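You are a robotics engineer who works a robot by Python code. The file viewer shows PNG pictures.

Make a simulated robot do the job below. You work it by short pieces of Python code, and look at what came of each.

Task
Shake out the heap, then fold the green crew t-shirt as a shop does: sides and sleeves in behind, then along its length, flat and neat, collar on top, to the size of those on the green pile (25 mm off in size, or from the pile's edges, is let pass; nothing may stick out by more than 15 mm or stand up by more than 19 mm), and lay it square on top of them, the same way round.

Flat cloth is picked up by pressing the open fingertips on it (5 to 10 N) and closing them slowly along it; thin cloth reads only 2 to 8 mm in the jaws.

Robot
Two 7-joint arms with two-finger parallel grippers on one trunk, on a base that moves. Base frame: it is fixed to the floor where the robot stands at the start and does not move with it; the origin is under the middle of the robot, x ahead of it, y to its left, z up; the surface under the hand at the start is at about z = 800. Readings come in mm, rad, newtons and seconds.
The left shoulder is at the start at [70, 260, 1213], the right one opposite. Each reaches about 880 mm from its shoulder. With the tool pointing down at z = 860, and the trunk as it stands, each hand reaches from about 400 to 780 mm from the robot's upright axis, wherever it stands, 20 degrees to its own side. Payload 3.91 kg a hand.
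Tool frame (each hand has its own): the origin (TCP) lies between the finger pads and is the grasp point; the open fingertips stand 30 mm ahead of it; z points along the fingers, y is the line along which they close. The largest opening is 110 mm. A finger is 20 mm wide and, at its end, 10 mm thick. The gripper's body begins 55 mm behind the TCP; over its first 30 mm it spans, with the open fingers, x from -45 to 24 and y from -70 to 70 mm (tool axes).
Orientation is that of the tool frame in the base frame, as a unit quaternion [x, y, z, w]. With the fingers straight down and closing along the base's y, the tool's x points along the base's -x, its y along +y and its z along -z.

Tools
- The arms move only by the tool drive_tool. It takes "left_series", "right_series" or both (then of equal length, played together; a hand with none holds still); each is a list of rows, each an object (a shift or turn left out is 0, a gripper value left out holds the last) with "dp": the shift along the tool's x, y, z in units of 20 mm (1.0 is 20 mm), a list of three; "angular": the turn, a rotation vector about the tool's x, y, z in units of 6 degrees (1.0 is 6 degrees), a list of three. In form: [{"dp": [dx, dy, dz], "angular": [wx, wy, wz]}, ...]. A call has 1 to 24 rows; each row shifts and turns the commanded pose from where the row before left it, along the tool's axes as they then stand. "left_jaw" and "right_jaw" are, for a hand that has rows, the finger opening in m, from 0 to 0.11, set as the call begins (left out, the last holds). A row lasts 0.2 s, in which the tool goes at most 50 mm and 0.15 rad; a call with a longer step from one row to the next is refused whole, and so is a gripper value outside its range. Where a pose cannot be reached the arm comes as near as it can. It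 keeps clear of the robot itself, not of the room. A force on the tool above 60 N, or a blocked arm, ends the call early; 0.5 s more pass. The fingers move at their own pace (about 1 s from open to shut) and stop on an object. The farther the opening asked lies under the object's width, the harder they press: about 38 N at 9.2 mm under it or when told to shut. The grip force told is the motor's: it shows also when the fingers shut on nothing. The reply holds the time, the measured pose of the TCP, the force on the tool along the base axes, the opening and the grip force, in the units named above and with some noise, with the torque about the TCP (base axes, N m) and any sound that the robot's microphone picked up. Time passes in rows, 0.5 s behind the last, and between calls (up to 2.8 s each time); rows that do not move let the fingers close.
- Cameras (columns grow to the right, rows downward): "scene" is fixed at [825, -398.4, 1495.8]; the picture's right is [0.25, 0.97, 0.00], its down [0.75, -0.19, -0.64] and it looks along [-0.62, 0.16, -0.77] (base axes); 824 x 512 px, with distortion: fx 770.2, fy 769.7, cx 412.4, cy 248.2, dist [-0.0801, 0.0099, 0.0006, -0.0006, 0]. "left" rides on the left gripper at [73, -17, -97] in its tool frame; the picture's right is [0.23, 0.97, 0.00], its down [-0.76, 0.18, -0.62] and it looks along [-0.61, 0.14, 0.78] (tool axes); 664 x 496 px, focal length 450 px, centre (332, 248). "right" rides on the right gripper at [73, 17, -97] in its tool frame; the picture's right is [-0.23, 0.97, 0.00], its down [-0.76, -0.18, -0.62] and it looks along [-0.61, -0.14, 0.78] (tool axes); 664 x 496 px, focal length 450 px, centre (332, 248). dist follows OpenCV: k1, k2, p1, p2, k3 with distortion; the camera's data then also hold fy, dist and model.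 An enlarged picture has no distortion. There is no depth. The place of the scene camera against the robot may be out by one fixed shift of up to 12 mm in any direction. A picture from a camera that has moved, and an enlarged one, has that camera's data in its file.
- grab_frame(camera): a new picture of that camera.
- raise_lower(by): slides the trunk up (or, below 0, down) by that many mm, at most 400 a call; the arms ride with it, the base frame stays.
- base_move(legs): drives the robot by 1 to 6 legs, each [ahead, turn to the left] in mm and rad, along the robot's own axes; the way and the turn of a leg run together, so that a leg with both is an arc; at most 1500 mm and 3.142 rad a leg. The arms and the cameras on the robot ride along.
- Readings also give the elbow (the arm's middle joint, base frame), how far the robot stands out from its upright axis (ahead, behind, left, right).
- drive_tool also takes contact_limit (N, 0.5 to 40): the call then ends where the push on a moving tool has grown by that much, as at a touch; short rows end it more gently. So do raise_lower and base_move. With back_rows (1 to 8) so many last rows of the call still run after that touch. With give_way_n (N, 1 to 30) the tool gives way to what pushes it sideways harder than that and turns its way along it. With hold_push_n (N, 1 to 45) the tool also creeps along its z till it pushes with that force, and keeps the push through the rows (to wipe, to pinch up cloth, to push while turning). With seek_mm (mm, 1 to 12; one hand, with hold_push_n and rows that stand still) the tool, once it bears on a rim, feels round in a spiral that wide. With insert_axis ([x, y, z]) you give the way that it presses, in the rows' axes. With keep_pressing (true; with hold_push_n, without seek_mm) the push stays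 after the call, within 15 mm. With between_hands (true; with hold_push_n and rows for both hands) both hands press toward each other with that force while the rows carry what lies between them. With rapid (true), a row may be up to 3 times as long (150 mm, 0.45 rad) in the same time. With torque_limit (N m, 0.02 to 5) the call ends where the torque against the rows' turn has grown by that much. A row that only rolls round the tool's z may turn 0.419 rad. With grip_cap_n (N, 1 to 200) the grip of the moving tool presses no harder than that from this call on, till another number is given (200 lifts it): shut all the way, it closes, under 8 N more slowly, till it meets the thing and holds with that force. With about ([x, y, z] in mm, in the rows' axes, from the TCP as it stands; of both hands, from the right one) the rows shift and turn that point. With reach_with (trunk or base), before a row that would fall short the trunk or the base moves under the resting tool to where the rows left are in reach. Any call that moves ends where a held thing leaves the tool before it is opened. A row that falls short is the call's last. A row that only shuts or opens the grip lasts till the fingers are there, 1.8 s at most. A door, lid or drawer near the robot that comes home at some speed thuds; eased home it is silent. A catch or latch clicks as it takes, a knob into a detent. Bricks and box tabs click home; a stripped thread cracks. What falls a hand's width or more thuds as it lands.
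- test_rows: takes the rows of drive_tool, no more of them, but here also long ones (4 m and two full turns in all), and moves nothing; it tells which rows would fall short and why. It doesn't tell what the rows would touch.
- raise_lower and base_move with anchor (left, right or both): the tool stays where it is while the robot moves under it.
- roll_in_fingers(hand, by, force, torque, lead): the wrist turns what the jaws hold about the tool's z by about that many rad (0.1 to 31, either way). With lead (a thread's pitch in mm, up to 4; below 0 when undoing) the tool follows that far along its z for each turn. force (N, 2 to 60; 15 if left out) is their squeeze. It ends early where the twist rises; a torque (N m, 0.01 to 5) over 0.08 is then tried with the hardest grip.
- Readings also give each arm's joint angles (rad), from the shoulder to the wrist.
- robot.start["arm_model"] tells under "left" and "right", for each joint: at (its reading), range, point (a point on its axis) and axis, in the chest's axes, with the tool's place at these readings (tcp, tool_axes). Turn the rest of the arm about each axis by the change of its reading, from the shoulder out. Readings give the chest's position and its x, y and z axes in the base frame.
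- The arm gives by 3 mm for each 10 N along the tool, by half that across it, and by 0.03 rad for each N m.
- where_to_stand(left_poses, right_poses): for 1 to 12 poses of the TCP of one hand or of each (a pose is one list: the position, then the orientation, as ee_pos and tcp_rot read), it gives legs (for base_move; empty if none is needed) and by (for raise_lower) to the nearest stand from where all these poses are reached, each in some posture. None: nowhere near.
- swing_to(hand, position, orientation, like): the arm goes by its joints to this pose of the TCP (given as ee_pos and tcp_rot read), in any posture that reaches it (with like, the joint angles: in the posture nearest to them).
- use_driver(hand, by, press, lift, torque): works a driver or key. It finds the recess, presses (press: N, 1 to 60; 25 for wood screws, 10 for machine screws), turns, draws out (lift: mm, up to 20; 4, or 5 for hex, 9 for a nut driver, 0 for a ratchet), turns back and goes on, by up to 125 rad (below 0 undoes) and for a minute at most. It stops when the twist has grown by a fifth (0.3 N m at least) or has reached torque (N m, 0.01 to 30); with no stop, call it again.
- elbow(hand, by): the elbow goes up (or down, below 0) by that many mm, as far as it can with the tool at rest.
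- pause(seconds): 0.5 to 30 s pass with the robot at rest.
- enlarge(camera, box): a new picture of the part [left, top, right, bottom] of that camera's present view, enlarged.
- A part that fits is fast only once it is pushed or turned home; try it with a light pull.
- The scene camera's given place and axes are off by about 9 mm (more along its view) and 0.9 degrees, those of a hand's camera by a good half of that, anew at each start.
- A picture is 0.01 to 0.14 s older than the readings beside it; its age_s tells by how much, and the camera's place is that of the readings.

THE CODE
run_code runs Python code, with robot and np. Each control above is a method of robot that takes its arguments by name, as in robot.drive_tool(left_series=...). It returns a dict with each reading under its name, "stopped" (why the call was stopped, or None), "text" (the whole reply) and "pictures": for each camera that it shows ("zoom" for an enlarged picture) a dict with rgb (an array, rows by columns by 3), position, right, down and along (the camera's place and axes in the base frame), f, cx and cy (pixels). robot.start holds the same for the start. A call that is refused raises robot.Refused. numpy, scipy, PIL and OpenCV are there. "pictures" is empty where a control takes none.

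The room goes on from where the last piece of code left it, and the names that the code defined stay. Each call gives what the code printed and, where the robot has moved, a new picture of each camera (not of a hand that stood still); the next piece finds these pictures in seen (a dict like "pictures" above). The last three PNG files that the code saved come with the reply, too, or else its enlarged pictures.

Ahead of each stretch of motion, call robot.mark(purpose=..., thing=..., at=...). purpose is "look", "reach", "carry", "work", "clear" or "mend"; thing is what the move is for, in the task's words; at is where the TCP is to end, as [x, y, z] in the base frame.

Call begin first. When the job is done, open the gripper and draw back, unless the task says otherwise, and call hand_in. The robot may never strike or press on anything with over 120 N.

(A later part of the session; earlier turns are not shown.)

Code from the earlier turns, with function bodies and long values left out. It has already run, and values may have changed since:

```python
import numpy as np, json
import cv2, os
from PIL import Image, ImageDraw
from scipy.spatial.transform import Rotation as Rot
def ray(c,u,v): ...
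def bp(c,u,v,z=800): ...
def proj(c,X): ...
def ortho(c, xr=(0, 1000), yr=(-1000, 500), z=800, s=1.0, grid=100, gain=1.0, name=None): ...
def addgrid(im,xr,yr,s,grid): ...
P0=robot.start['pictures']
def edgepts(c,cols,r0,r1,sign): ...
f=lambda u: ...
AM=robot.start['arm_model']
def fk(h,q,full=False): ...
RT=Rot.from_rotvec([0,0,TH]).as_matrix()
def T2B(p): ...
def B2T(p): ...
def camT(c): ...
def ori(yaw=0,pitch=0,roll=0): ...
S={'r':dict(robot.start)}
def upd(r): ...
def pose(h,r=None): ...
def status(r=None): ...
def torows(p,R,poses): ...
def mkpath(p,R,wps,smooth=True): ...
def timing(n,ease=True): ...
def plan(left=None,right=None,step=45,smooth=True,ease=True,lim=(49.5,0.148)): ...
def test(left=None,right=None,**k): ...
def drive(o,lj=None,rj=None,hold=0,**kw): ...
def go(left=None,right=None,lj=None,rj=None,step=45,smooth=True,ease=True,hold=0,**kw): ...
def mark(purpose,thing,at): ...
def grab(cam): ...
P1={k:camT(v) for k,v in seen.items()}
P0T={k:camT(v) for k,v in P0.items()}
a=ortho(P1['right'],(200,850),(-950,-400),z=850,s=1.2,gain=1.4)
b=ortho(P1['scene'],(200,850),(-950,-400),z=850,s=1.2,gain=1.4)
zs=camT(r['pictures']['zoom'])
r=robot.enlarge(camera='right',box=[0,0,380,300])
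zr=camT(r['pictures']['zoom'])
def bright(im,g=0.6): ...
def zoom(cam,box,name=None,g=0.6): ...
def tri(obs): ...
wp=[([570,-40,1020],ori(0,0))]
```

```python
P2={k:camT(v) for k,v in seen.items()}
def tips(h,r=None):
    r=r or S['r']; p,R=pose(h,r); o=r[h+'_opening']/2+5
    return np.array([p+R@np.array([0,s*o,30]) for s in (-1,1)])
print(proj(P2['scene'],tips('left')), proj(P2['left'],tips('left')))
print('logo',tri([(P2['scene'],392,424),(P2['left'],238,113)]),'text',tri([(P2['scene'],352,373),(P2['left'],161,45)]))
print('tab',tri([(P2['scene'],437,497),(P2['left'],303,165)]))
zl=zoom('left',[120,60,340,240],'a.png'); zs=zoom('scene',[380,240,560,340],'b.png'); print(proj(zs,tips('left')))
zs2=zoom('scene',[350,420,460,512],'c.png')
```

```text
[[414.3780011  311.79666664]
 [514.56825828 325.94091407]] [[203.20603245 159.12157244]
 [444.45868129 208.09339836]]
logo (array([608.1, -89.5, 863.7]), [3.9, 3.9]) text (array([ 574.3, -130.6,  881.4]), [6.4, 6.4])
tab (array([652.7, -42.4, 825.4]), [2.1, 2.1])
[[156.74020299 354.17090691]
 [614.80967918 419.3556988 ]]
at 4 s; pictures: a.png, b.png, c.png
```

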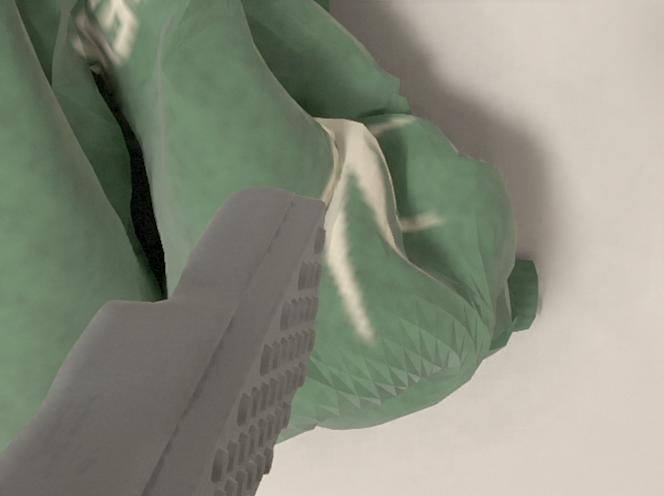

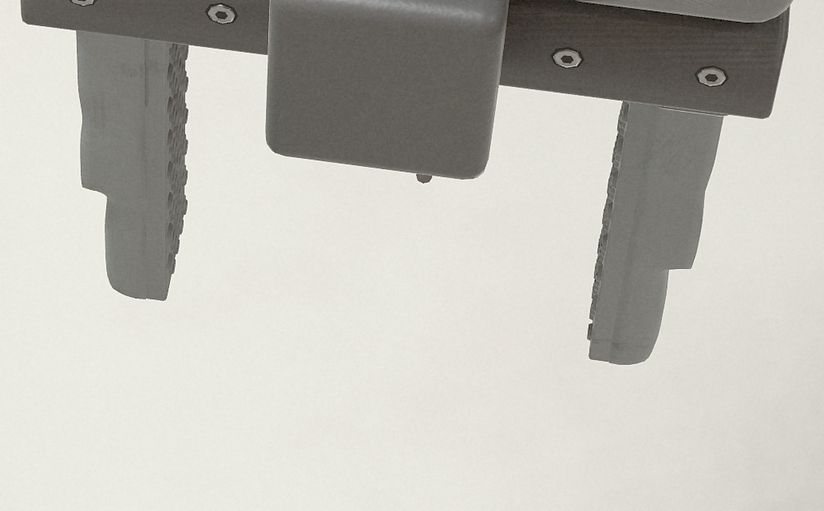

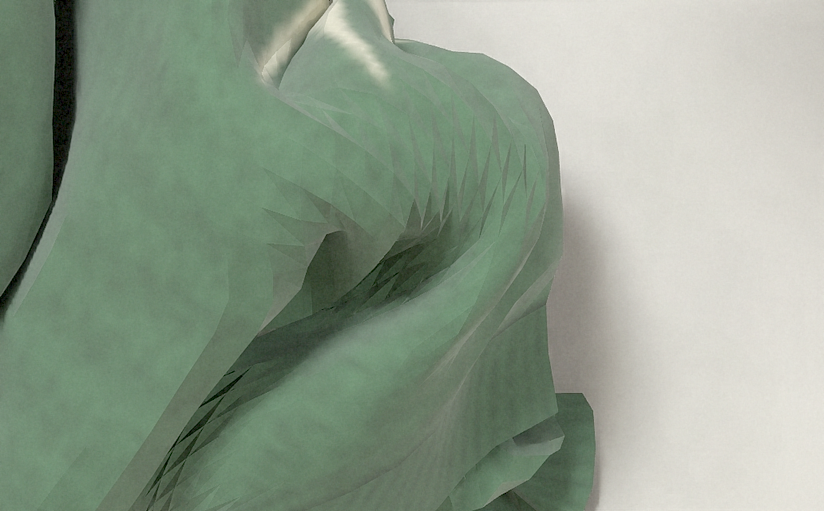

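```python
from scipy.optimize import least_squares
def chestT(r=None):
    r=r or S['r']; return B2T(r['chest position']), RT.T@np.array(r['chest axes']).T
print(chestT(), pose('left')[0], chestT()[0]+chestT()[1]@fk('left',S['r']['left_joint angles'])[0])
def rod(a,t):
    K=np.array([[0,-a[2],a[1]],[a[2],0,-a[0]],[-a[1],a[0],0]]); return np.eye(3)+np.sin(t)*K+(1-np.cos(t))*K@K
Z={}
for h in ('left','right'):
    P,Q,pts,axs=fk(h,np.zeros(7),True); Z[h]=(P,Q,pts,axs)
def fk2(h,q):
    P0_,Q0,pts0,axs0=Z[h]; R=np.eye(3); t=np.zeros(3); pts=np.zeros((7,3)); axs=np.zeros((7,3))
    for i in range(7):
        pts[i]=R@pts0[i]+t; axs[i]=R@axs0[i]; Ri=rod(axs0[i],q[i]); t=R@(pts0[i]-Ri@pts0[i])+t; R=R@Ri
    return R@P0_+t,R@Q0,pts,axs
LIM=np.array(AM['left']['range'])
def ik(h,p,R,q0,it=60,center=0.0):
    q=np.array(q0,float)
    for k in range(it):
        P,Q,pts,axs=fk2(h,q); e=np.r_[(p-P)/300,Rot.from_matrix(R@Q.T).as_rotvec()]
        if np.abs(e).max()<2e-3 and k>(3 if center else -1): break
        J=np.vstack([np.cross(axs,P-pts).T/300,axs.T]); act=np.ones(7)
        for _ in range(3):
            Ja=J*act; Jp=Ja.T@np.linalg.inv(Ja@Ja.T+2e-3*np.eye(6)); dq=Jp@e
            if center and k<6:
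                m=(q-LIM.mean(1))/(np.diff(LIM,axis=1)[:,0]/2); dq+=(np.eye(7)-Jp@Ja)@(-center*m**5*act)
            hit=((q<=LIM[:,0]+1e-6)&(dq<0))|((q>=LIM[:,1]-1e-6)&(dq>0))
            if not (hit&(act>0)).any(): break
            act[hit]=0
        dq*=min(1,0.4/max(np.abs(dq).max(),1e-9)); q=np.clip(q+dq,LIM[:,0],LIM[:,1])
    P,Q,pts,axs=fk2(h,q); err=max(np.linalg.norm(p-P),300*np.linalg.norm(Rot.from_matrix(R@Q.T).as_rotvec()))
    return q,err,pts[3]
def sols(h,p,R,chest=None,n=40,show=True):
    cp,cR=chest or chestT(); pp=cR.T@(np.array(p,float)-cp); RR=cR.T@R; out=[]; rng=np.random.default_rng(0)
    for i in range(n):
        q,e,el=ik(h,pp,RR,rng.uniform(LIM[:,0],LIM[:,1]))
        if e<2: out.append((np.min(np.minimum(q-LIM[:,0],LIM[:,1]-q)),q,cp+cR@el))
    out.sort(key=lambda x:x[2][2])
    if show:
        for m,q,el in out: print(round(m,2),np.round(q,2),np.round(el))
    return out
_=sols('left',[655,-55,850],ori(0,0)); print(); _=sols('left',[655,-55,850],ori(90,0),n=30); print()
_=sols('left',[620,-55,1550],ori(0,60),chest=(np.array([4,0,1420.]),np.eye(3)),n=30)
print(bp(P1['scene'],[415,795],[50,92],0))
```

```text
(array([ 4.46923157e-01, -1.61149571e-02,  1.21260000e+03]), array([[ 9.99959617e-01, -4.04027768e-03,  3.14457706e-04],
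       [ 4.04027768e-03,  9.99959617e-01,  3.34118457e-05],
       [-4.00000000e-04,  0.00000000e+00,  1.00000000e+00]])) [ 570.06939751  -39.88749211 1020.1       ] [ 570.02791345  -39.78070288 1020.49224857]


0.0 [ 1.45 -0.29 -0.66  1.52  0.07 -2.    0.64] [ 432.  135. 1400.]
0.0 [ 1.47 -0.26 -0.75  1.51  0.26 -2.01  0.54] [ 435.  143. 1408.]
0.0 [ 2.32 -0.15 -1.64  1.29 -1.47 -0.28  3.  ] [ 347.  173. 1669.]
0.0 [ 2.32 -0.15 -1.64  1.29 -1.47 -0.28  3.  ] [ 347.  173. 1669.]
0.0 [ 2.64 -0.26 -2.19  1.43 -0.96  0.1  -3.  ] [ 263.  140. 1726.]
0.02 [ 2.66 -0.27 -2.23  1.44 -0.91  0.12 -2.98] [ 256.  135. 1729.]
[[-1112.98895006  -370.53361286     0.        ]
 [-1125.90280462   828.25716328     0.        ]]
at 4 s; pictures: none, as the robot has not moved
```

```python
CAL=[]   # (scene picture, reading) pairs for checking the scene camera
mark('reach','the heap (green crew t-shirt), by its collar',[660,-55,850])
r=upd(robot.base_move(legs=[[90,0]])); status(); print(r['stands out'])
```

```text
t 5.5 stopped None
  left [ 657.4  -40.3 1021.3] z [ 0.  0. -1.] y [-0.  1.  0.] open 70.0 grip 0.1 F [-0.3 -0.8  0.5] q [ 2.11 -0.31 -2.43  1.25 -0.67  0.78 -3.01] elb [ 476.  128. 1374.]
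  right [ 525.4 -456.5 1114.4] z [ 0.  0. -1.] y [-0.  1.  0.] open 110.0 grip 0.2 F [-0.5 -0.1  0. ] q [-0.42  2.34  0.33  1.96 -1.08  0.55  2.4 ] elb [ 298. -524. 1447.]
  base [93.8 -0.6] 0.6 chest z 1212.6
[620.0, 280.0, 330.0, 610.0]
at 6 s; pictures: scene, right, left
```

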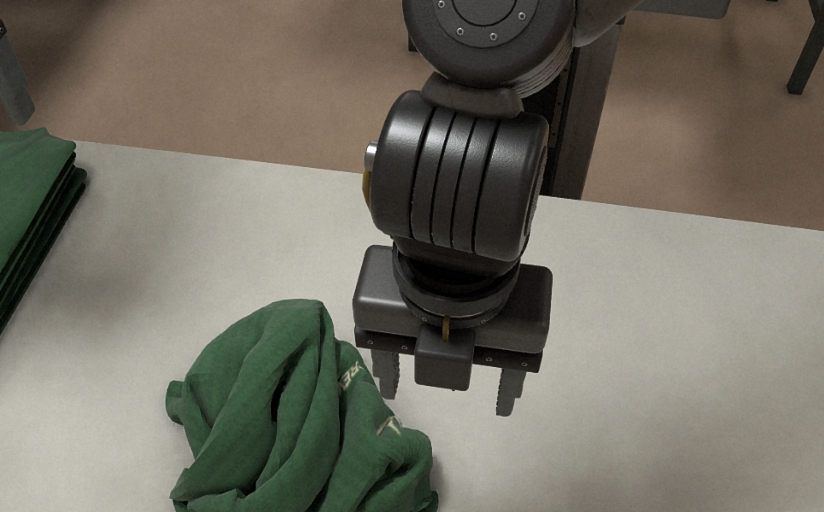

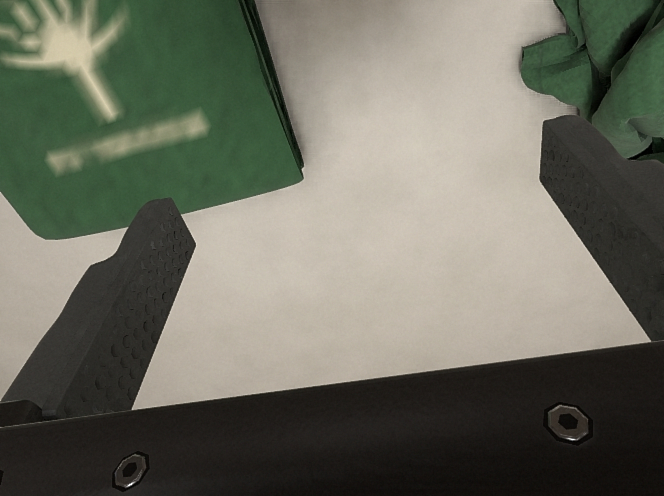

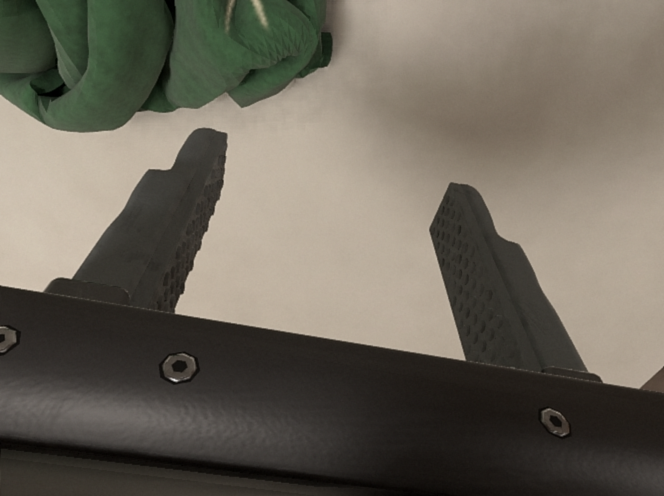

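```python
P3={k:camT(v) for k,v in seen.items()}; R3=S['r']
zl3=zoom('left',[170,0,360,140],'a.png'); zs3=zoom('scene',[360,330,550,430],'b.png'); print(proj(zs3,tips('left')))
print('tab',tri([(P3['left'],331,52),(P2['left'],304,167)]))
print('leaf',tri([(P3['left'],267,24),(P2['left'],243,183)]))
print('pile far-left',tri([(P3['right'],303,180),(P1['right'],326,253)]))
print('text L',tri([(P3['right'],206,122),(P1['right'],243,211)]),'text R',tri([(P3['right'],50,164),(P1['right'],104,243)]))
a=ortho(P3['left'],(560,780),(-200,20),z=830,s=2.5,gain=1.6,grid=50); b=ortho(P3['right'],(400,750),(-850,-470),z=850,s=550/350,gain=1.4,grid=50)
Image.fromarray(np.hstack([a,b[:550]])).save('c.png')
```

```text
[[143.35632112 376.55927712]
 [618.27424265 451.45247615]]
tab (array([667.8, -37.5, 799.4]), [0.2, 0.2])
leaf (array([639.9, -75.2, 886.1]), [0.3, 0.3])
pile far-left (array([ 650.3, -510.6,  849.3]), [0.5, 0.5])
text L (array([ 573.7, -570.9,  862.9]), [0.1, 0.1]) text R (array([ 579.5, -716.9,  862.2]), [0.3, 0.3])
at 6 s; pictures: a.png, b.png, c.png
```

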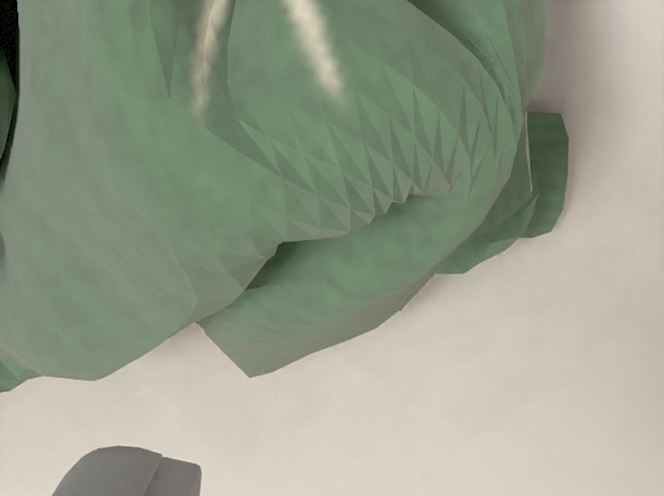

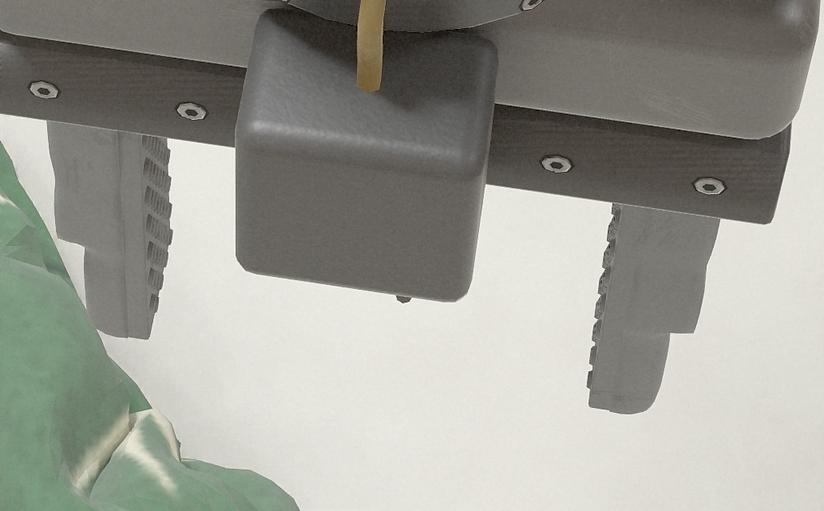

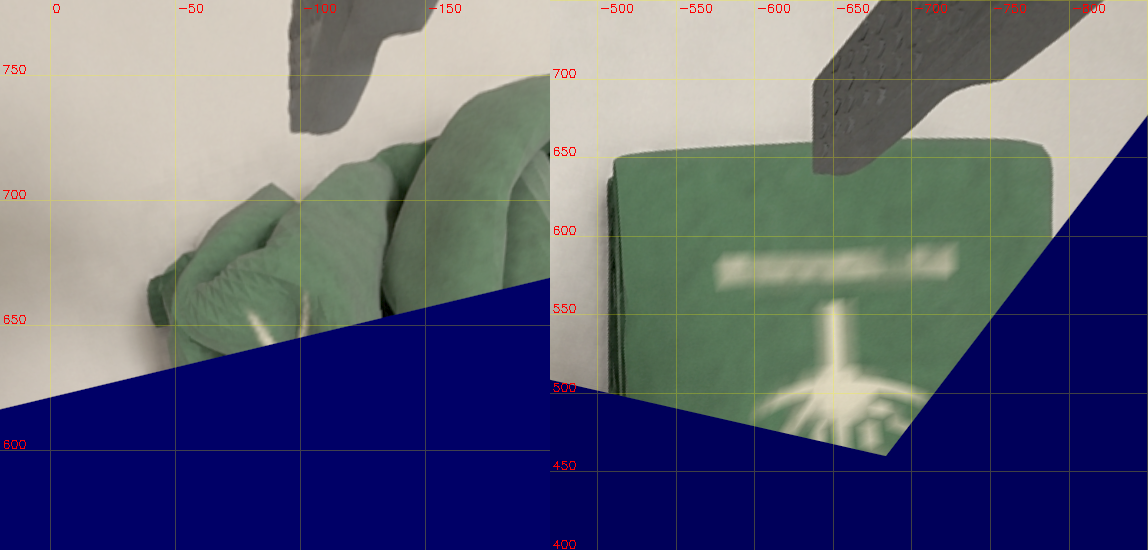

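```python
CAL.append((zs,None))
Rg=ori(-15,12,-20)
wp=[([675,-62,900],Rg),([682,-65,868],Rg)]
test(left=wp+[([690,-67,826],Rg)])
mark('reach','the heap (green crew t-shirt), by its collar',[689,-67,832])
go(left=wp,lj=46); status()
```

```text
6 rows: every row is in reach
t 7.1 stopped None
  left [683.7 -64.7 866.7] z [ 0.2  -0.06 -0.98] y [-0.08  0.99 -0.07] open 46.0 grip 0.1 F [-0.2 -0.4  1. ] q [ 1.75 -0.34 -2.43  1.13 -0.7   0.31 -2.99] elb [ 507.  116. 1253.]
  right [ 527.7 -456.7 1113.1] z [-0.  0. -1.] y [-0.  1.  0.] open 110.0 grip 0.2 F [ 0.5 -0.1 -0.2] q [-0.42  2.34  0.33  1.96 -1.08  0.55  2.4 ] elb [ 298. -524. 1447.]
  base [93.8 -0.6] 0.6 chest z 1212.4
at 7 s; pictures: scene, left
```

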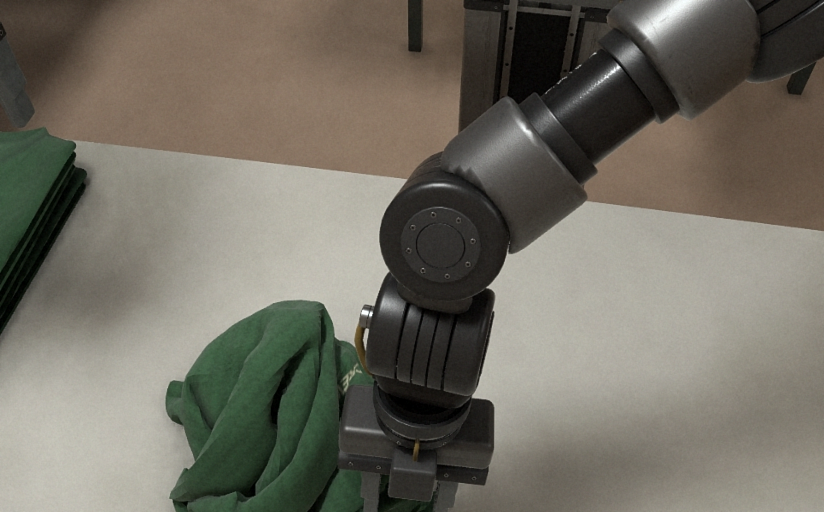

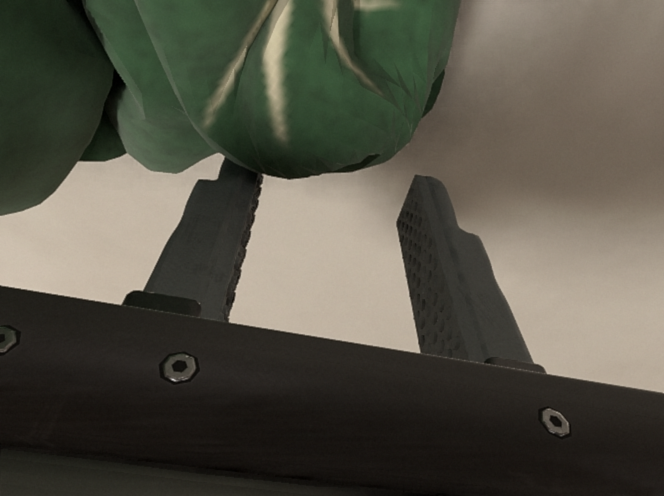

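```python
r=go(left=[([677,-66,826],Rg)],step=12,ease=False,contact_limit=5); status()
```

```text
STOPPED stopped in row 4 (left hand): the force on the tool changed by as much as was asked; the commanded pose now lies on the row's line, as far along as the tool got
t 9.3 stopped stopped in row 4 (left hand): the force on the tool changed by as much as was asked; the commanded pose now lies on the row's line, as far along as the tool got
  left [679.5 -66.1 837.4] z [ 0.2  -0.06 -0.98] y [-0.08  0.99 -0.08] open 46.0 grip 0.1 F [ 0.2 -0.2  3.3] q [ 1.69 -0.35 -2.45  1.11 -0.68  0.27 -2.98] elb [ 508.  113. 1231.]
  right [ 528.1 -456.8 1112.7] z [-0.  0. -1.] y [-0.  1.  0.] open 110.0 grip 0.1 F [-0.1 -0.  -0.1] q [-0.42  2.34  0.33  1.96 -1.08  0.55  2.4 ] elb [ 298. -524. 1447.]
  base [93.8 -0.6] 0.6 chest z 1212.3
at 10 s; pictures: scene, left
```

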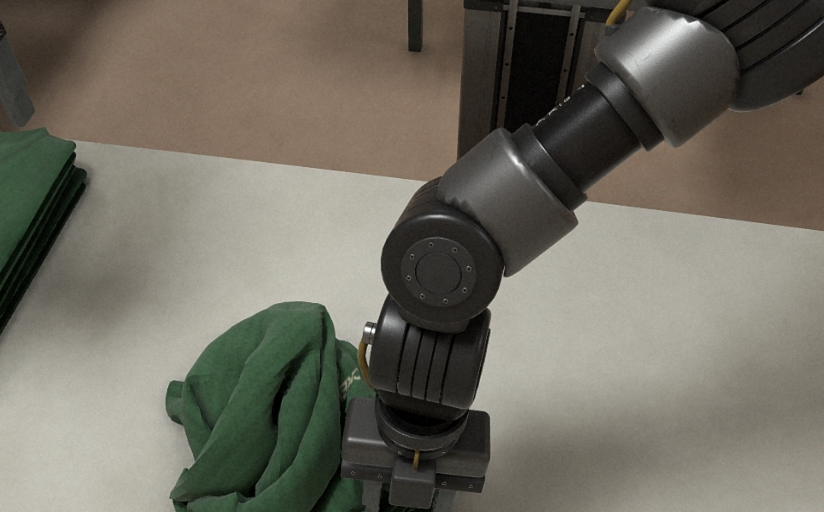

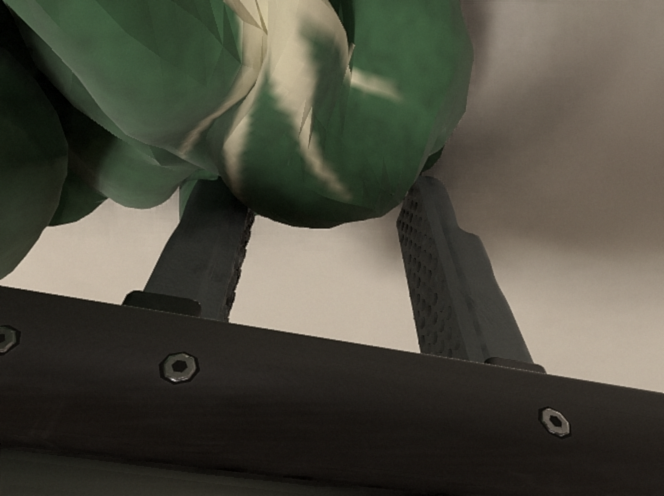

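```python
r=upd(robot.drive_tool(left_series=[{'dp':[0,0,0]}],left_jaw=0.0)); print(r['text']); status()
```

```text
t: 11.3
left_ee_pos: [589.6, -342.7, 838.4]
left_tcp_rot: [0.166, 0.981, -0.051, 0.09]
left_wrist_force: [-0.8, -1.4, 4.2]
left_mean force: [-0.54, -1.28, 3.92]
left_moment: [-0.03, 0.0, 0.03]
left_opening: 6.2
left_finger_force: 26.7
left_joint angles: [1.693, -0.363, -2.456, 1.101, -0.691, 0.276, -2.981]
left_elbow: [506.0, -111.0, 1231.0]
right_ee_pos: [290.5, -634.2, 1113.3]
right_tcp_rot: [0.21, 0.978, 0.001, 0.0]
right_wrist_force: [0.0, 0.0, -0.1]
right_mean force: [0.03, 0.19, -0.26]
right_moment: [0.0, 0.01, 0.0]
right_opening: 110.0
right_finger_force: 0.0
right_joint angles: [-0.419, 2.337, 0.328, 1.965, -1.079, 0.546, 2.398]
right_elbow: [54.0, -601.0, 1447.0]
left joints allow a turn about the tool's z of: [0.0, -6.283]
trunk travel left (down, up): [-723.0, 217.0]
robot x, y, heading: [85.1, -39.4, -0.418]
stands out: [620.0, 280.0, 330.0, 610.0]
chest position: [81.5, -37.0, 1212.4]
chest axes: [[0.9116, -0.411, 0.0003], [0.411, 0.9116, 0.0002], [-0.0003, -0.0001, 1.0]]
t 11.3 stopped None
  left [678.6 -67.3 838.4] z [ 0.2  -0.05 -0.98] y [-0.09  0.99 -0.07] open 6.2 grip 26.7 F [-0.1 -1.6  4.2] q [ 1.69 -0.36 -2.46  1.1  -0.69  0.28 -2.98] elb [ 506.  109. 1231.]
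  right [ 527.3 -456.6 1113.3] z [-0.  0. -1.] y [-0.  1.  0.] open 110.0 grip 0.0 F [ 0.   0.  -0.1] q [-0.42  2.34  0.33  1.96 -1.08  0.55  2.4 ] elb [ 298. -524. 1447.]
  base [93.8 -0.6] 0.6 chest z 1212.4
at 12 s; pictures: scene, left
```

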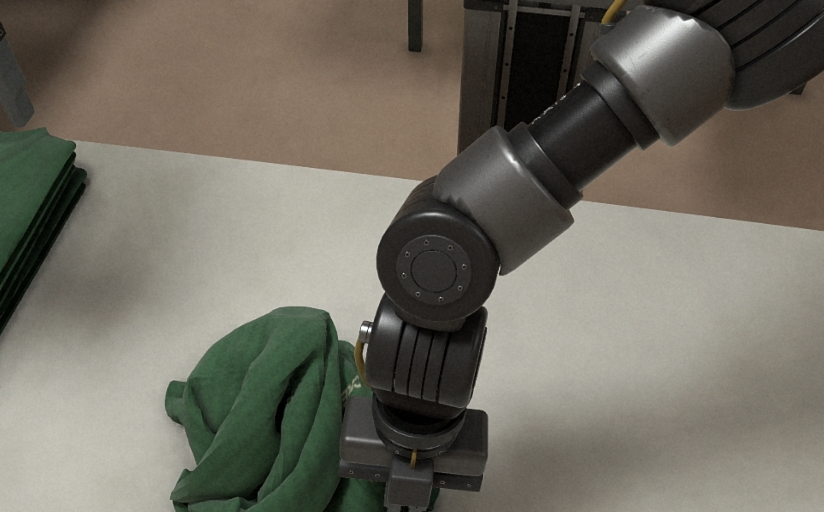

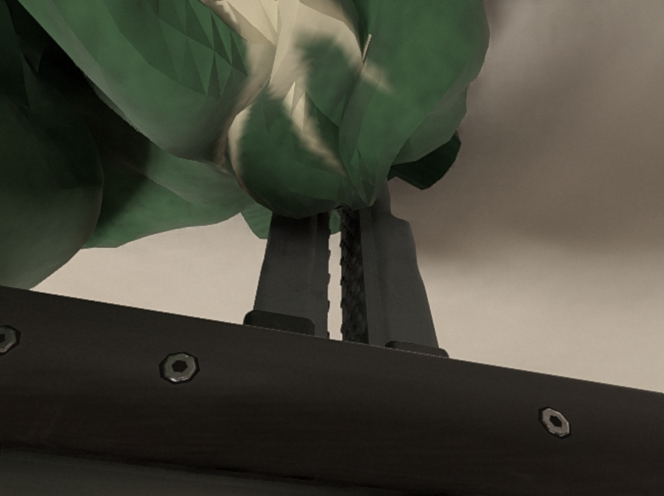

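```python
Rh=ori(-25,45,-45)
wp=[([675,-70,1000],ori(-20,20,-28)),([640,-70,1380],Rh)]
r=test(left=wp)
if 'every row' in r['text']:
    mark('work','shake out the heap: lift the green crew t-shirt',[640,-70,1580])
    go(left=wp); status()
    r=upd(robot.raise_lower(by=200)); status()
```

```text
13 rows: every row is in reach
t 14.6 stopped None
  left [ 638.1  -69.5 1378.8] z [ 0.64 -0.3  -0.71] y [-0.15  0.85 -0.5 ] open 5.6 grip 23.6 F [ 0.1 -1.6 -1.5] q [ 2.62 -0.02 -1.9   1.44 -0.95  0.37 -2.67] elb [ 356.  224. 1535.]
  right [ 527.8 -456.6 1113.1] z [-0.  0. -1.] y [-0.  1.  0.] open 110.0 grip 0.0 F [-0.  -0.1  0.3] q [-0.42  2.34  0.33  1.96 -1.08  0.55  2.4 ] elb [ 298. -524. 1447.]
  base [93.8 -0.6] 0.6 chest z 1212.8
t 17.9 stopped None
  left [ 638.5  -69.3 1577.3] z [ 0.64 -0.3  -0.71] y [-0.15  0.85 -0.5 ] open 5.6 grip 23.7 F [-0.3 -0.8 -1.5] q [ 2.62 -0.02 -1.92  1.45 -0.92  0.37 -2.66] elb [ 354.  225. 1736.]
  right [ 527.8 -457.1 1312.1] z [-0.  0. -1.] y [-0.  1.  0.] open 110.0 grip 0.1 F [ 0.1 -0.2 -0.1] q [-0.42  2.34  0.33  1.97 -1.08  0.55  2.4 ] elb [ 298. -524. 1647.]
  base [93.8 -0.6] 0.6 chest z 1412.5
at 18 s; pictures: scene, right, left
```

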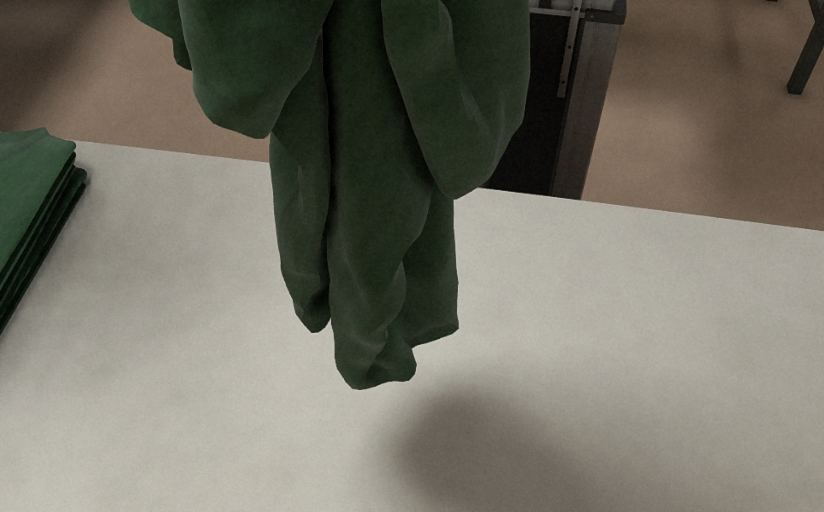

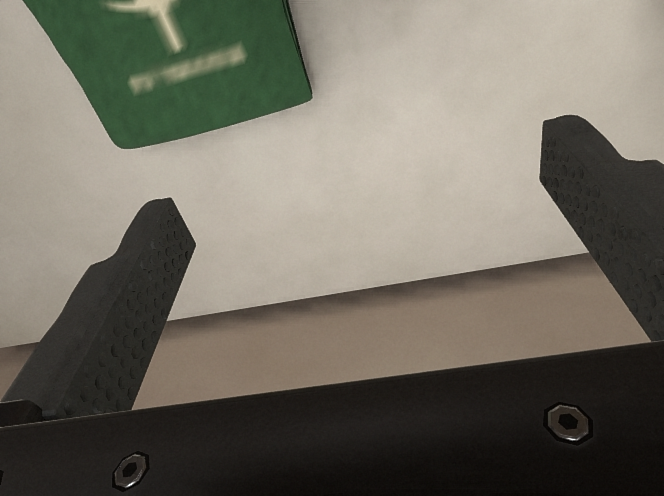

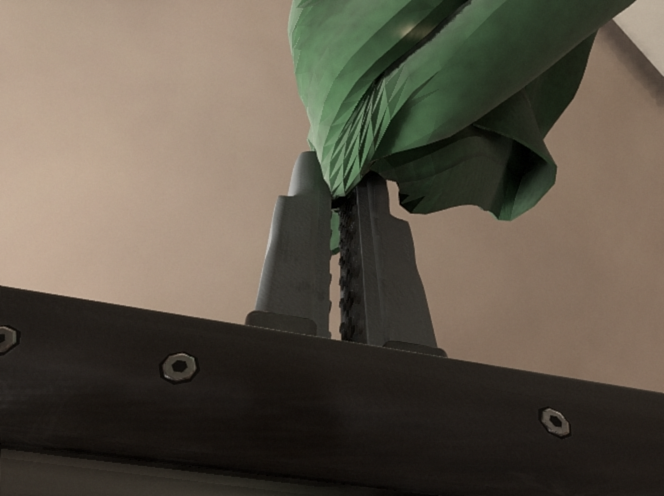

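```python
P4={k:camT(v) for k,v in seen.items()}
def bpu(c,px,py,u):
    d=ray(c,px,py)[0]; return np.round(c['position']+d*(u-c['position'][0])/d[0])
for p in [(360,388),(315,332),(458,329),(452,198),(262,138),(185,68)]: print(p,bpu(P4['scene'],*p,640))
_=zoom('scene',[110,0,560,280],'a.png',0.5); _=zoom('scene',[230,180,540,400],'b.png',0.5); _=zoom('left',[280,0,664,260],'c.png',0.5)
print(tri([(P4['right'],312,98),(P3['right'],303,180),(P1['right'],326,253)]))
```

```text
(360, 388) [ 640. -109.  981.]
(315, 332) [ 640. -137. 1050.]
(458, 329) [ 640.  -39. 1080.]
(452, 198) [ 640.  -48. 1201.]
(262, 138) [ 640. -148. 1228.]
(185, 68) [ 640. -180. 1269.]
(array([ 647.2, -509.2,  853.9]), [1.0, 1.1, 0.5])
at 19 s; pictures: a.png, b.png, c.png
```

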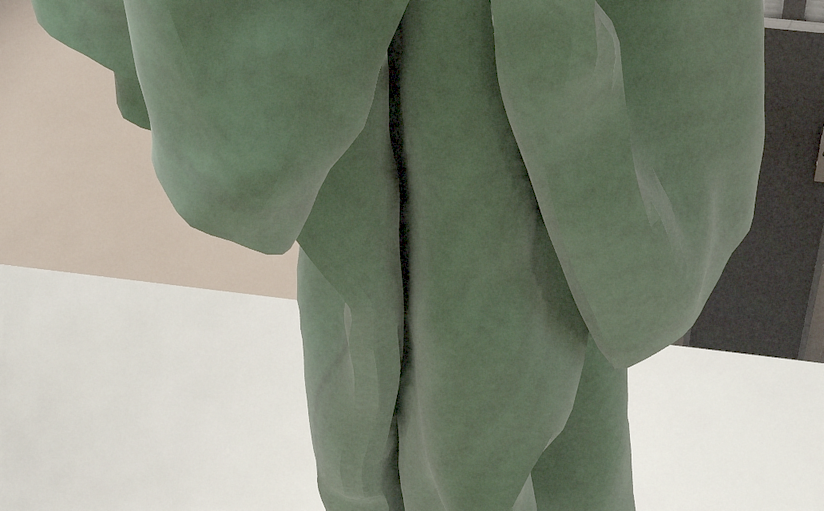

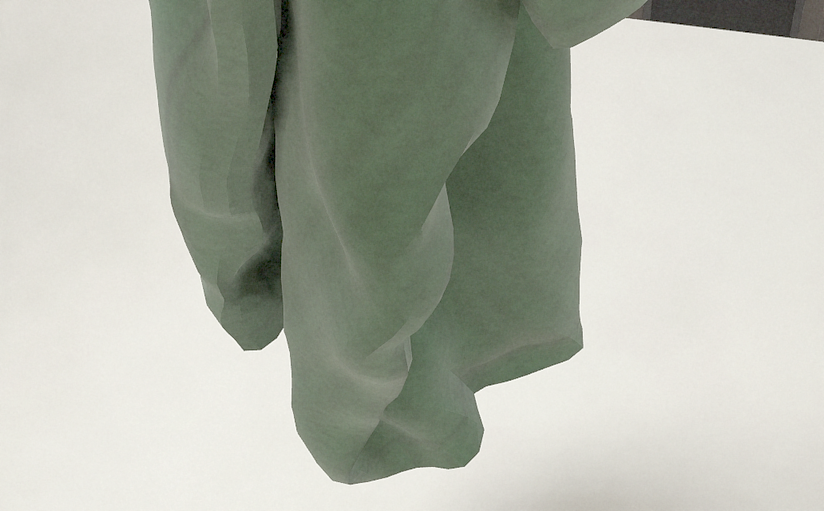

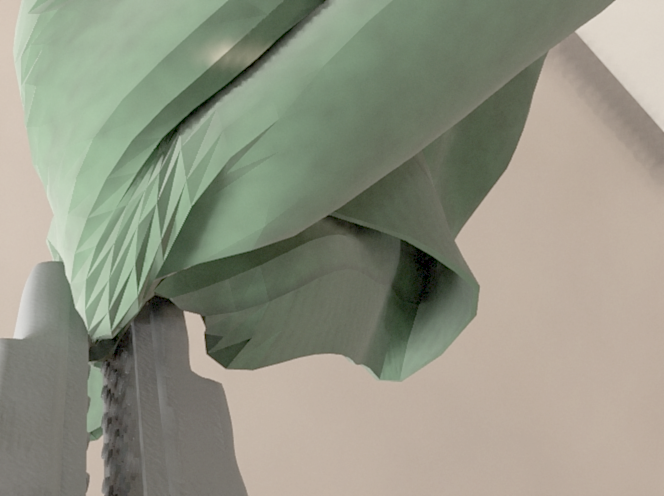

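```python
p,R=pose('left')
up=p+[0,0,45]; dn=p+[-40,0,-85]
seq=[up,dn,dn,up,up,dn,dn,up,up,dn,dn,p,p]
rows=torows(p,R,[(x,R) for x in seq])
print(robot.test_rows(left_series=rows)['text'])
mark('work','shake out the green crew t-shirt',p)
r=upd(robot.drive_tool(left_series=rows,rapid=True)); status()
```

```text
every row is in reach
t 22.5 stopped None
  left [ 637.8  -68.5 1578.3] z [ 0.64 -0.3  -0.71] y [-0.15  0.85 -0.5 ] open 5.6 grip 23.9 F [-0.1 -1.2 -1.1] q [ 2.64 -0.02 -1.95  1.46 -0.89  0.38 -2.64] elb [ 349.  224. 1739.]
  right [ 527.4 -456.8 1313. ] z [-0.  0. -1.] y [-0.  1.  0.] open 110.0 grip 0.1 F [ 0.1  0.  -0.1] q [-0.42  2.34  0.33  1.96 -1.08  0.55  2.4 ] elb [ 298. -524. 1647.]
  base [93.8 -0.6] 0.6 chest z 1412.2
at 23 s; pictures: scene
```

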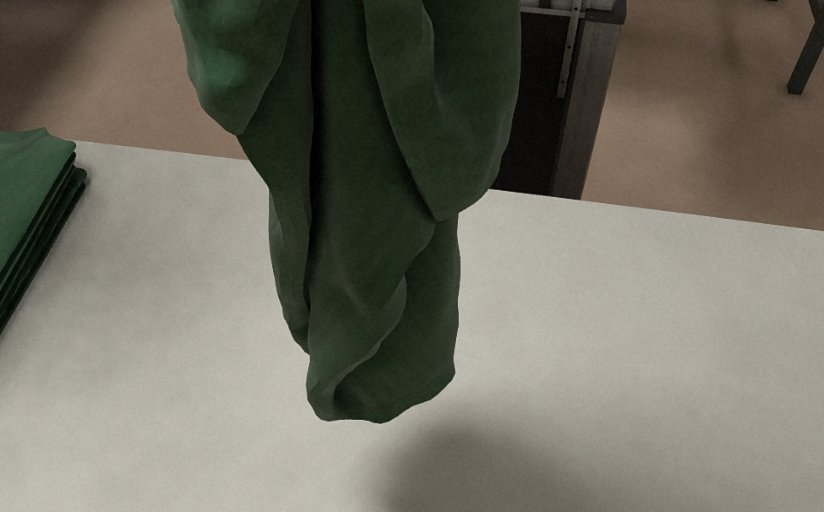

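```python
wp=[([740,-70,1400],ori(-25,42,-42)),([720,-70,1180],ori(-25,35,-38)),([580,-65,960],ori(-28,28,-35)),([400,-60,865],ori(-30,22,-32))]
r=test(left=wp)
if 'every row' in r['text']:
    mark('work','lay the green crew t-shirt out on the table',wp[-1][0])
    go(left=wp); status()
```

```text
22 rows: every row is in reach
t 31.0 stopped None
  left [401.6 -61.4 864.5] z [ 0.33 -0.19 -0.93] y [-0.01  0.98 -0.2 ] open 5.6 grip 23.3 F [-0.1 -0.8  0.5] q [ 1.08 -0.24 -2.26  1.64 -0.92 -0.88 -2.85] elb [ 470.  150. 1226.]
  right [ 527.6 -456.7 1312.9] z [-0.  0. -1.] y [-0.  1.  0.] open 110.0 grip 0.1 F [ 0.1 -0.3 -0.5] q [-0.42  2.34  0.33  1.97 -1.08  0.55  2.4 ] elb [ 298. -524. 1647.]
  base [93.8 -0.6] 0.6 chest z 1412.9
at 31 s; pictures: scene, left
```

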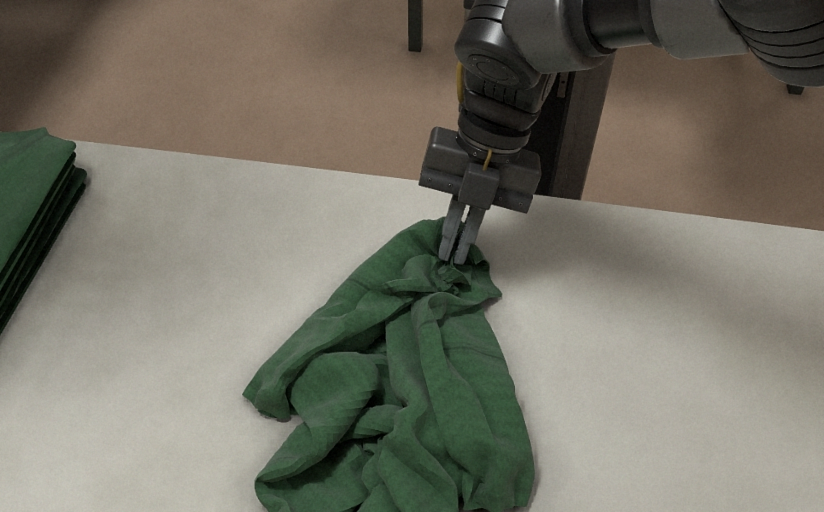

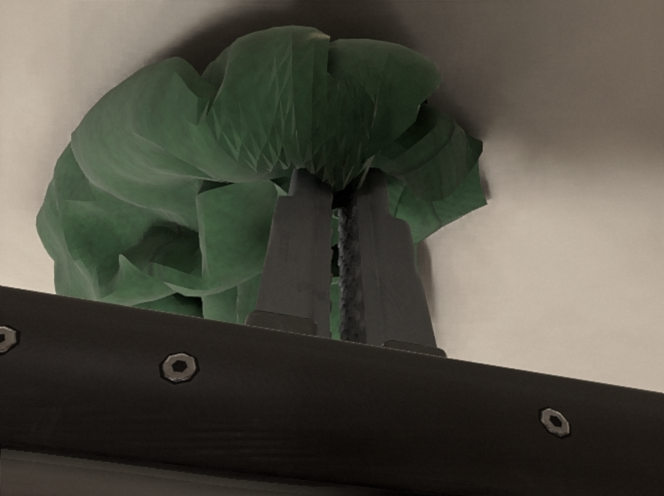

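```python
P5={k:camT(v) for k,v in seen.items()}; R5=S['r']
z5a=zoom('scene',[230,200,480,440],'a.png',0.5); z5b=zoom('scene',[380,220,560,512],'b.png',0.5); z5c=zoom('scene',[380,200,520,330],'c.png',0.5)
print(proj(z5c,tips('left')))
```

```text
[[389.28871242 289.0472828 ]
 [443.95719754 303.34773511]]
at 31 s; pictures: a.png, b.png, c.png
```

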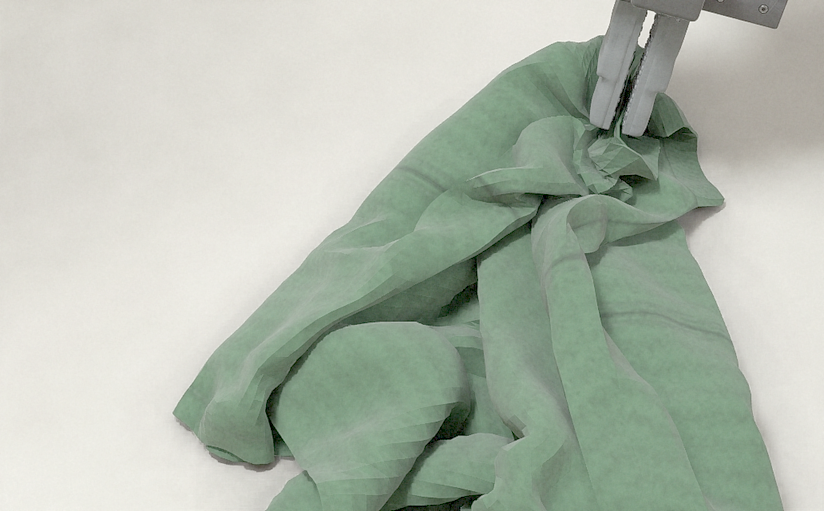

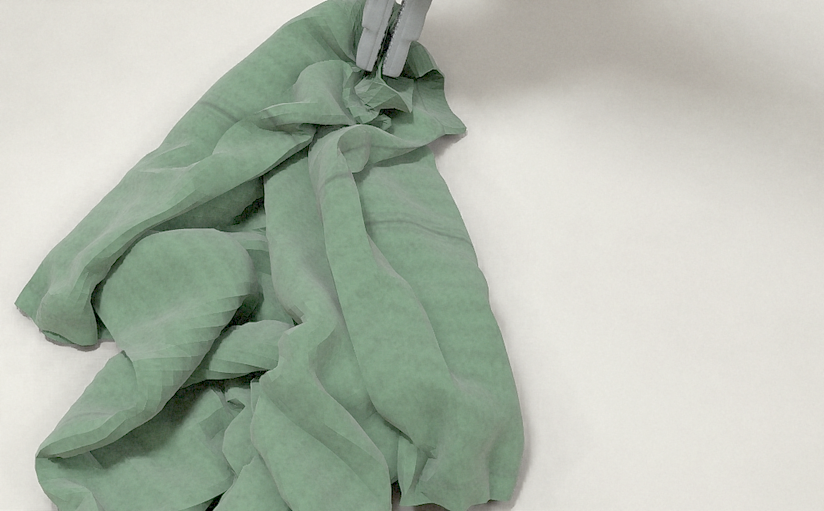

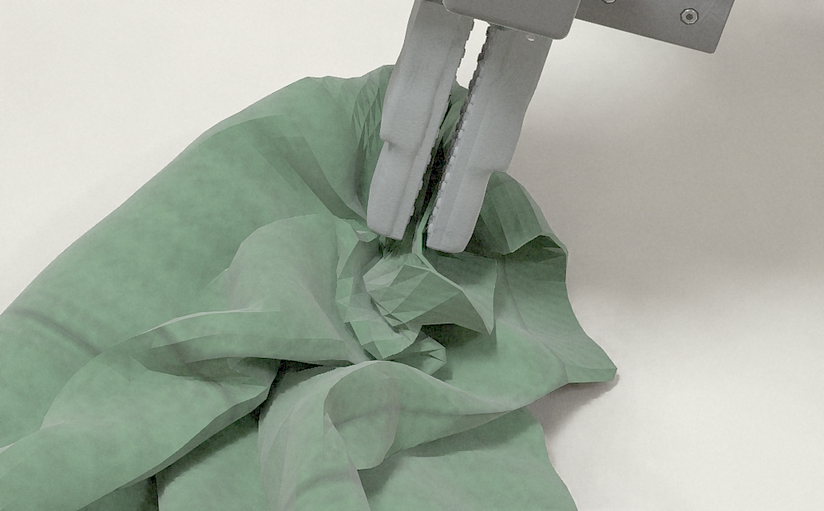

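```python
def enh(im,clip=3.0):
    g=im[...,1].astype(np.float32); 
    c=cv2.createCLAHE(clipLimit=clip,tileGridSize=(4,4)).apply(g.astype(np.uint8))
    return c
def zavg(cam,box,n=4):
    zs=[camT(robot.enlarge(camera=cam,box=[int(b) for b in box])['pictures']['zoom']) for i in range(n)]
    z=zs[0]; z['rgb']=np.mean([q['rgb'].astype(np.float32) for q in zs],0).astype(np.uint8); return z
za=zavg('scene',[390,275,540,385],2); zb=zavg('scene',[290,235,440,345],2)
Image.fromarray(enh(za['rgb'],5)).save('a.png'); Image.fromarray(enh(zb['rgb'],5)).save('b.png')
Image.fromarray(ortho(P5['scene'],(300,720),(-300,120),z=815,s=2,gain=1.8,grid=50)).save('c.png')
```

```text
at 31 s; pictures: a.png, b.png, c.png
```

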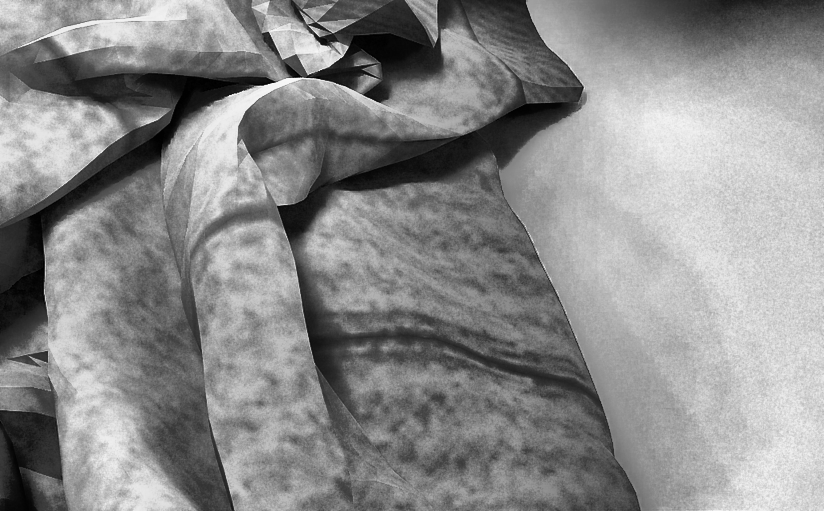

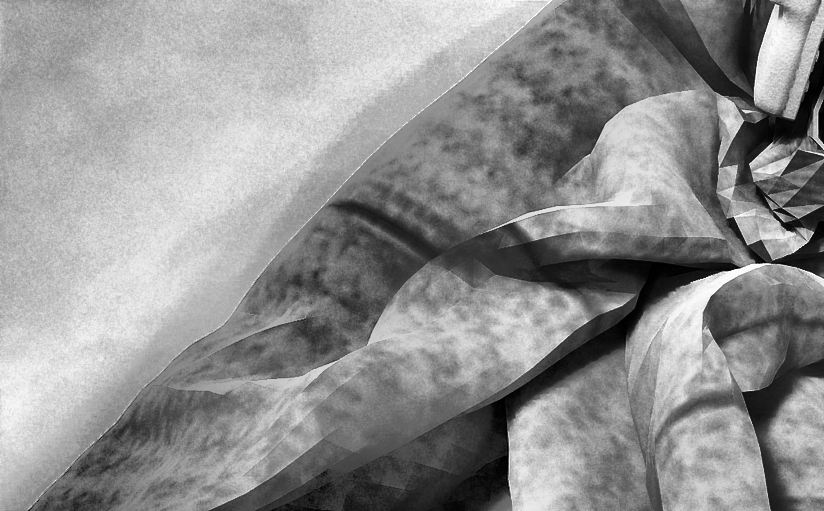

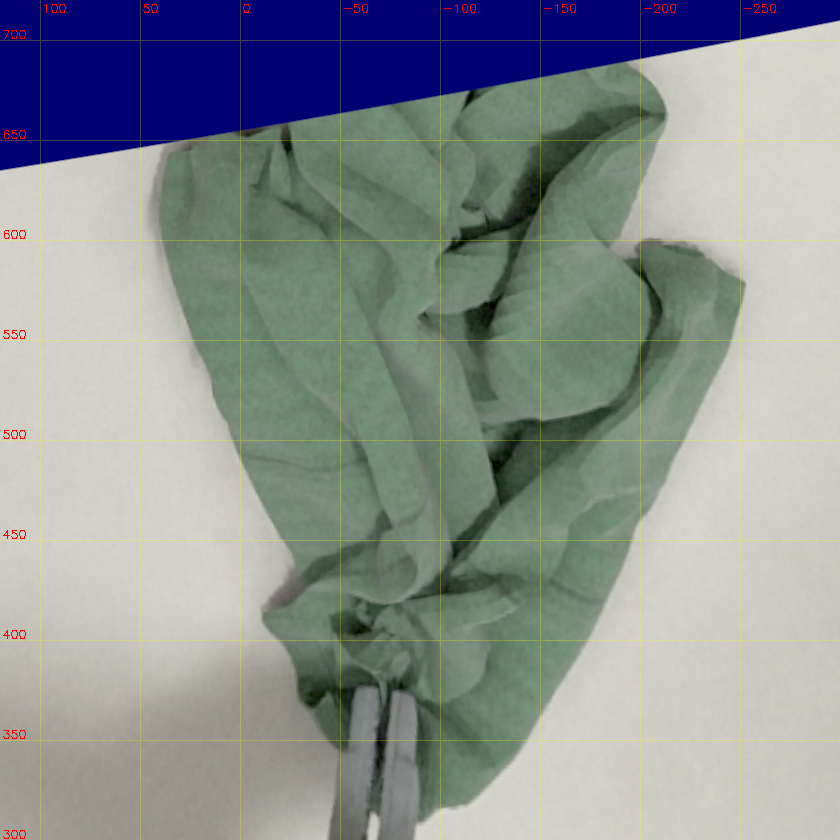

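```python
def orit(psi,tilt=0,az=0):
    # heading psi of the hand (0: camera looks along +u), fingers leaned by tilt toward azimuth az
    ax=np.array([np.sin(np.radians(az)),-np.cos(np.radians(az)),0])
    return Rot.from_rotvec(ax*np.radians(tilt)).as_matrix()@ori(psi,0)
def chest(u,v,phi,z): return (np.array([u,v,z],float),Rot.from_euler('z',phi,degrees=True).as_matrix())
def follow(h,keys,q0,nper=6,center=0.15):
    q=np.array(q0,float); errs=[]; Q=[]; prev=None
    for (p,R,ch) in keys:
        pp=ch[1].T@(np.array(p,float)-ch[0]); RR=ch[1].T@R; e_=0
        if prev is None: prev=fk2(h,q)[:2]
        rv=Rot.from_matrix(prev[1].T@RR).as_rotvec()
        for a in np.linspace(0,1,nper+1)[1:]:
            q,e,el=ik(h,prev[0]+(pp-prev[0])*a,prev[1]@Rot.from_rotvec(rv*a).as_matrix(),q,it=25,center=center); e_=max(e_,e)
        errs.append(round(e_)); Q.append(q.copy()); prev=(pp,RR)
    return errs,Q
c0=chest(94,0,0,1412)
for off in (0,180):
    c1=chest(180,0,15,1420); c2=chest(180,0,10,1250)
    keys=[([430,-125,860],orit(-40+off),c0),([450,-280,900],orit(-90+off),c0),([600,-200,1500],orit(-90+off,30,0),c1),([800,300,1500],orit(0+off,45,50),c1),([800,50,1100],orit(0+off,20,20),c1),([800,-330,835],orit(0+off,10,0),c2)]
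    for m,q,el in sols('right',keys[0][0],keys[0][1],c0,n=14,show=False):
        e,Q=follow('right',keys,q); print('R',off,np.round(q,1),np.round(el),e,np.round(Q[-1],1))
for off in (0,180):
    keys=[([455,-70,860],orit(20+off),c0),([450,120,900],orit(90+off),c0),([600,200,1500],orit(90+off,30,0),c1),([420,300,1500],orit(180+off,20,0),c1),([420,50,1100],orit(180+off,0,0),c1),([420,-330,835],orit(180+off,25,-90),c2)]
    for m,q,el in sols('left',keys[0][0],keys[0][1],c0,n=14,show=False):
        e,Q=follow('left',keys,q); print('L',off,np.round(q,1),np.round(el),e,np.round(Q[-1],1))
```

```text
R 0 [ 0.8  0.3 -1.6  1.7 -1.4 -0.7 -2.7] [ 432. -360. 1162.] [0, 0, 38, 0, 0, 105] [ 1.8  0.5 -2.6  1.8 -0.9 -0.4 -3. ]
R 0 [ 1.2  0.2 -2.3  1.8 -0.9 -0.5 -2.5] [ 509. -305. 1262.] [0, 0, 38, 0, 0, 105] [ 1.8  0.5 -2.6  1.8 -0.9 -0.4 -3. ]
R 180 [ 0.1  0.2 -1.   1.8  1.2 -1.8 -2.6] [ 235. -311. 1043.] [0, 0, 201, 157, 15, 0] [ 0.5  0.   0.7  1.5 -0.7 -1.9 -2.9]
R 180 [ 0.8  0.3 -1.6  1.7 -1.3 -0.7  0.5] [ 437. -359. 1168.] [0, 0, 38, 0, 0, 0] [ 1.4  0.9 -1.9  1.5 -1.  -0.2 -0.8]
L 0 [ 0.9 -0.2 -1.8  1.2 -1.3 -0.5 -3. ] [ 457.  156. 1194.] [0, 0, 0, 0, 30, 142] [ 0.8 -0.4 -1.8  1.4 -1.  -0.5 -0.3]
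L 0 [ 1.3 -0.4 -2.4  1.3 -0.8 -0.1 -2.6] [ 483.   94. 1291.] [0, 0, 0, 0, 30, 142] [ 0.8 -0.4 -1.8  1.4 -1.  -0.5 -0.3]
L 180 [ 0.2 -0.2 -0.8  1.4 -0.1 -1.7 -1.9] [ 250.  163. 1055.] [0, 0, 176, 258, 254, 80] [ 0.1 -0.4 -1.2  1.5 -0.6 -1.4  1.7]
L 180 [ 0.2 -0.3 -1.   1.2  1.3 -1.6 -3. ] [ 262.  115. 1075.] [0, 0, 176, 258, 254, 80] [ 0.1 -0.4 -1.2  1.5 -0.6 -1.4  1.7]
L 180 [ 0.4 -0.3 -0.6  1.1 -1.4 -1.6 -0.7] [ 311.  144. 1082.] [0, 0, 176, 258, 254, 80] [ 0.1 -0.4 -1.2  1.5 -0.6 -1.4  1.7]
at 31 s; pictures: none, as the robot has not moved
```

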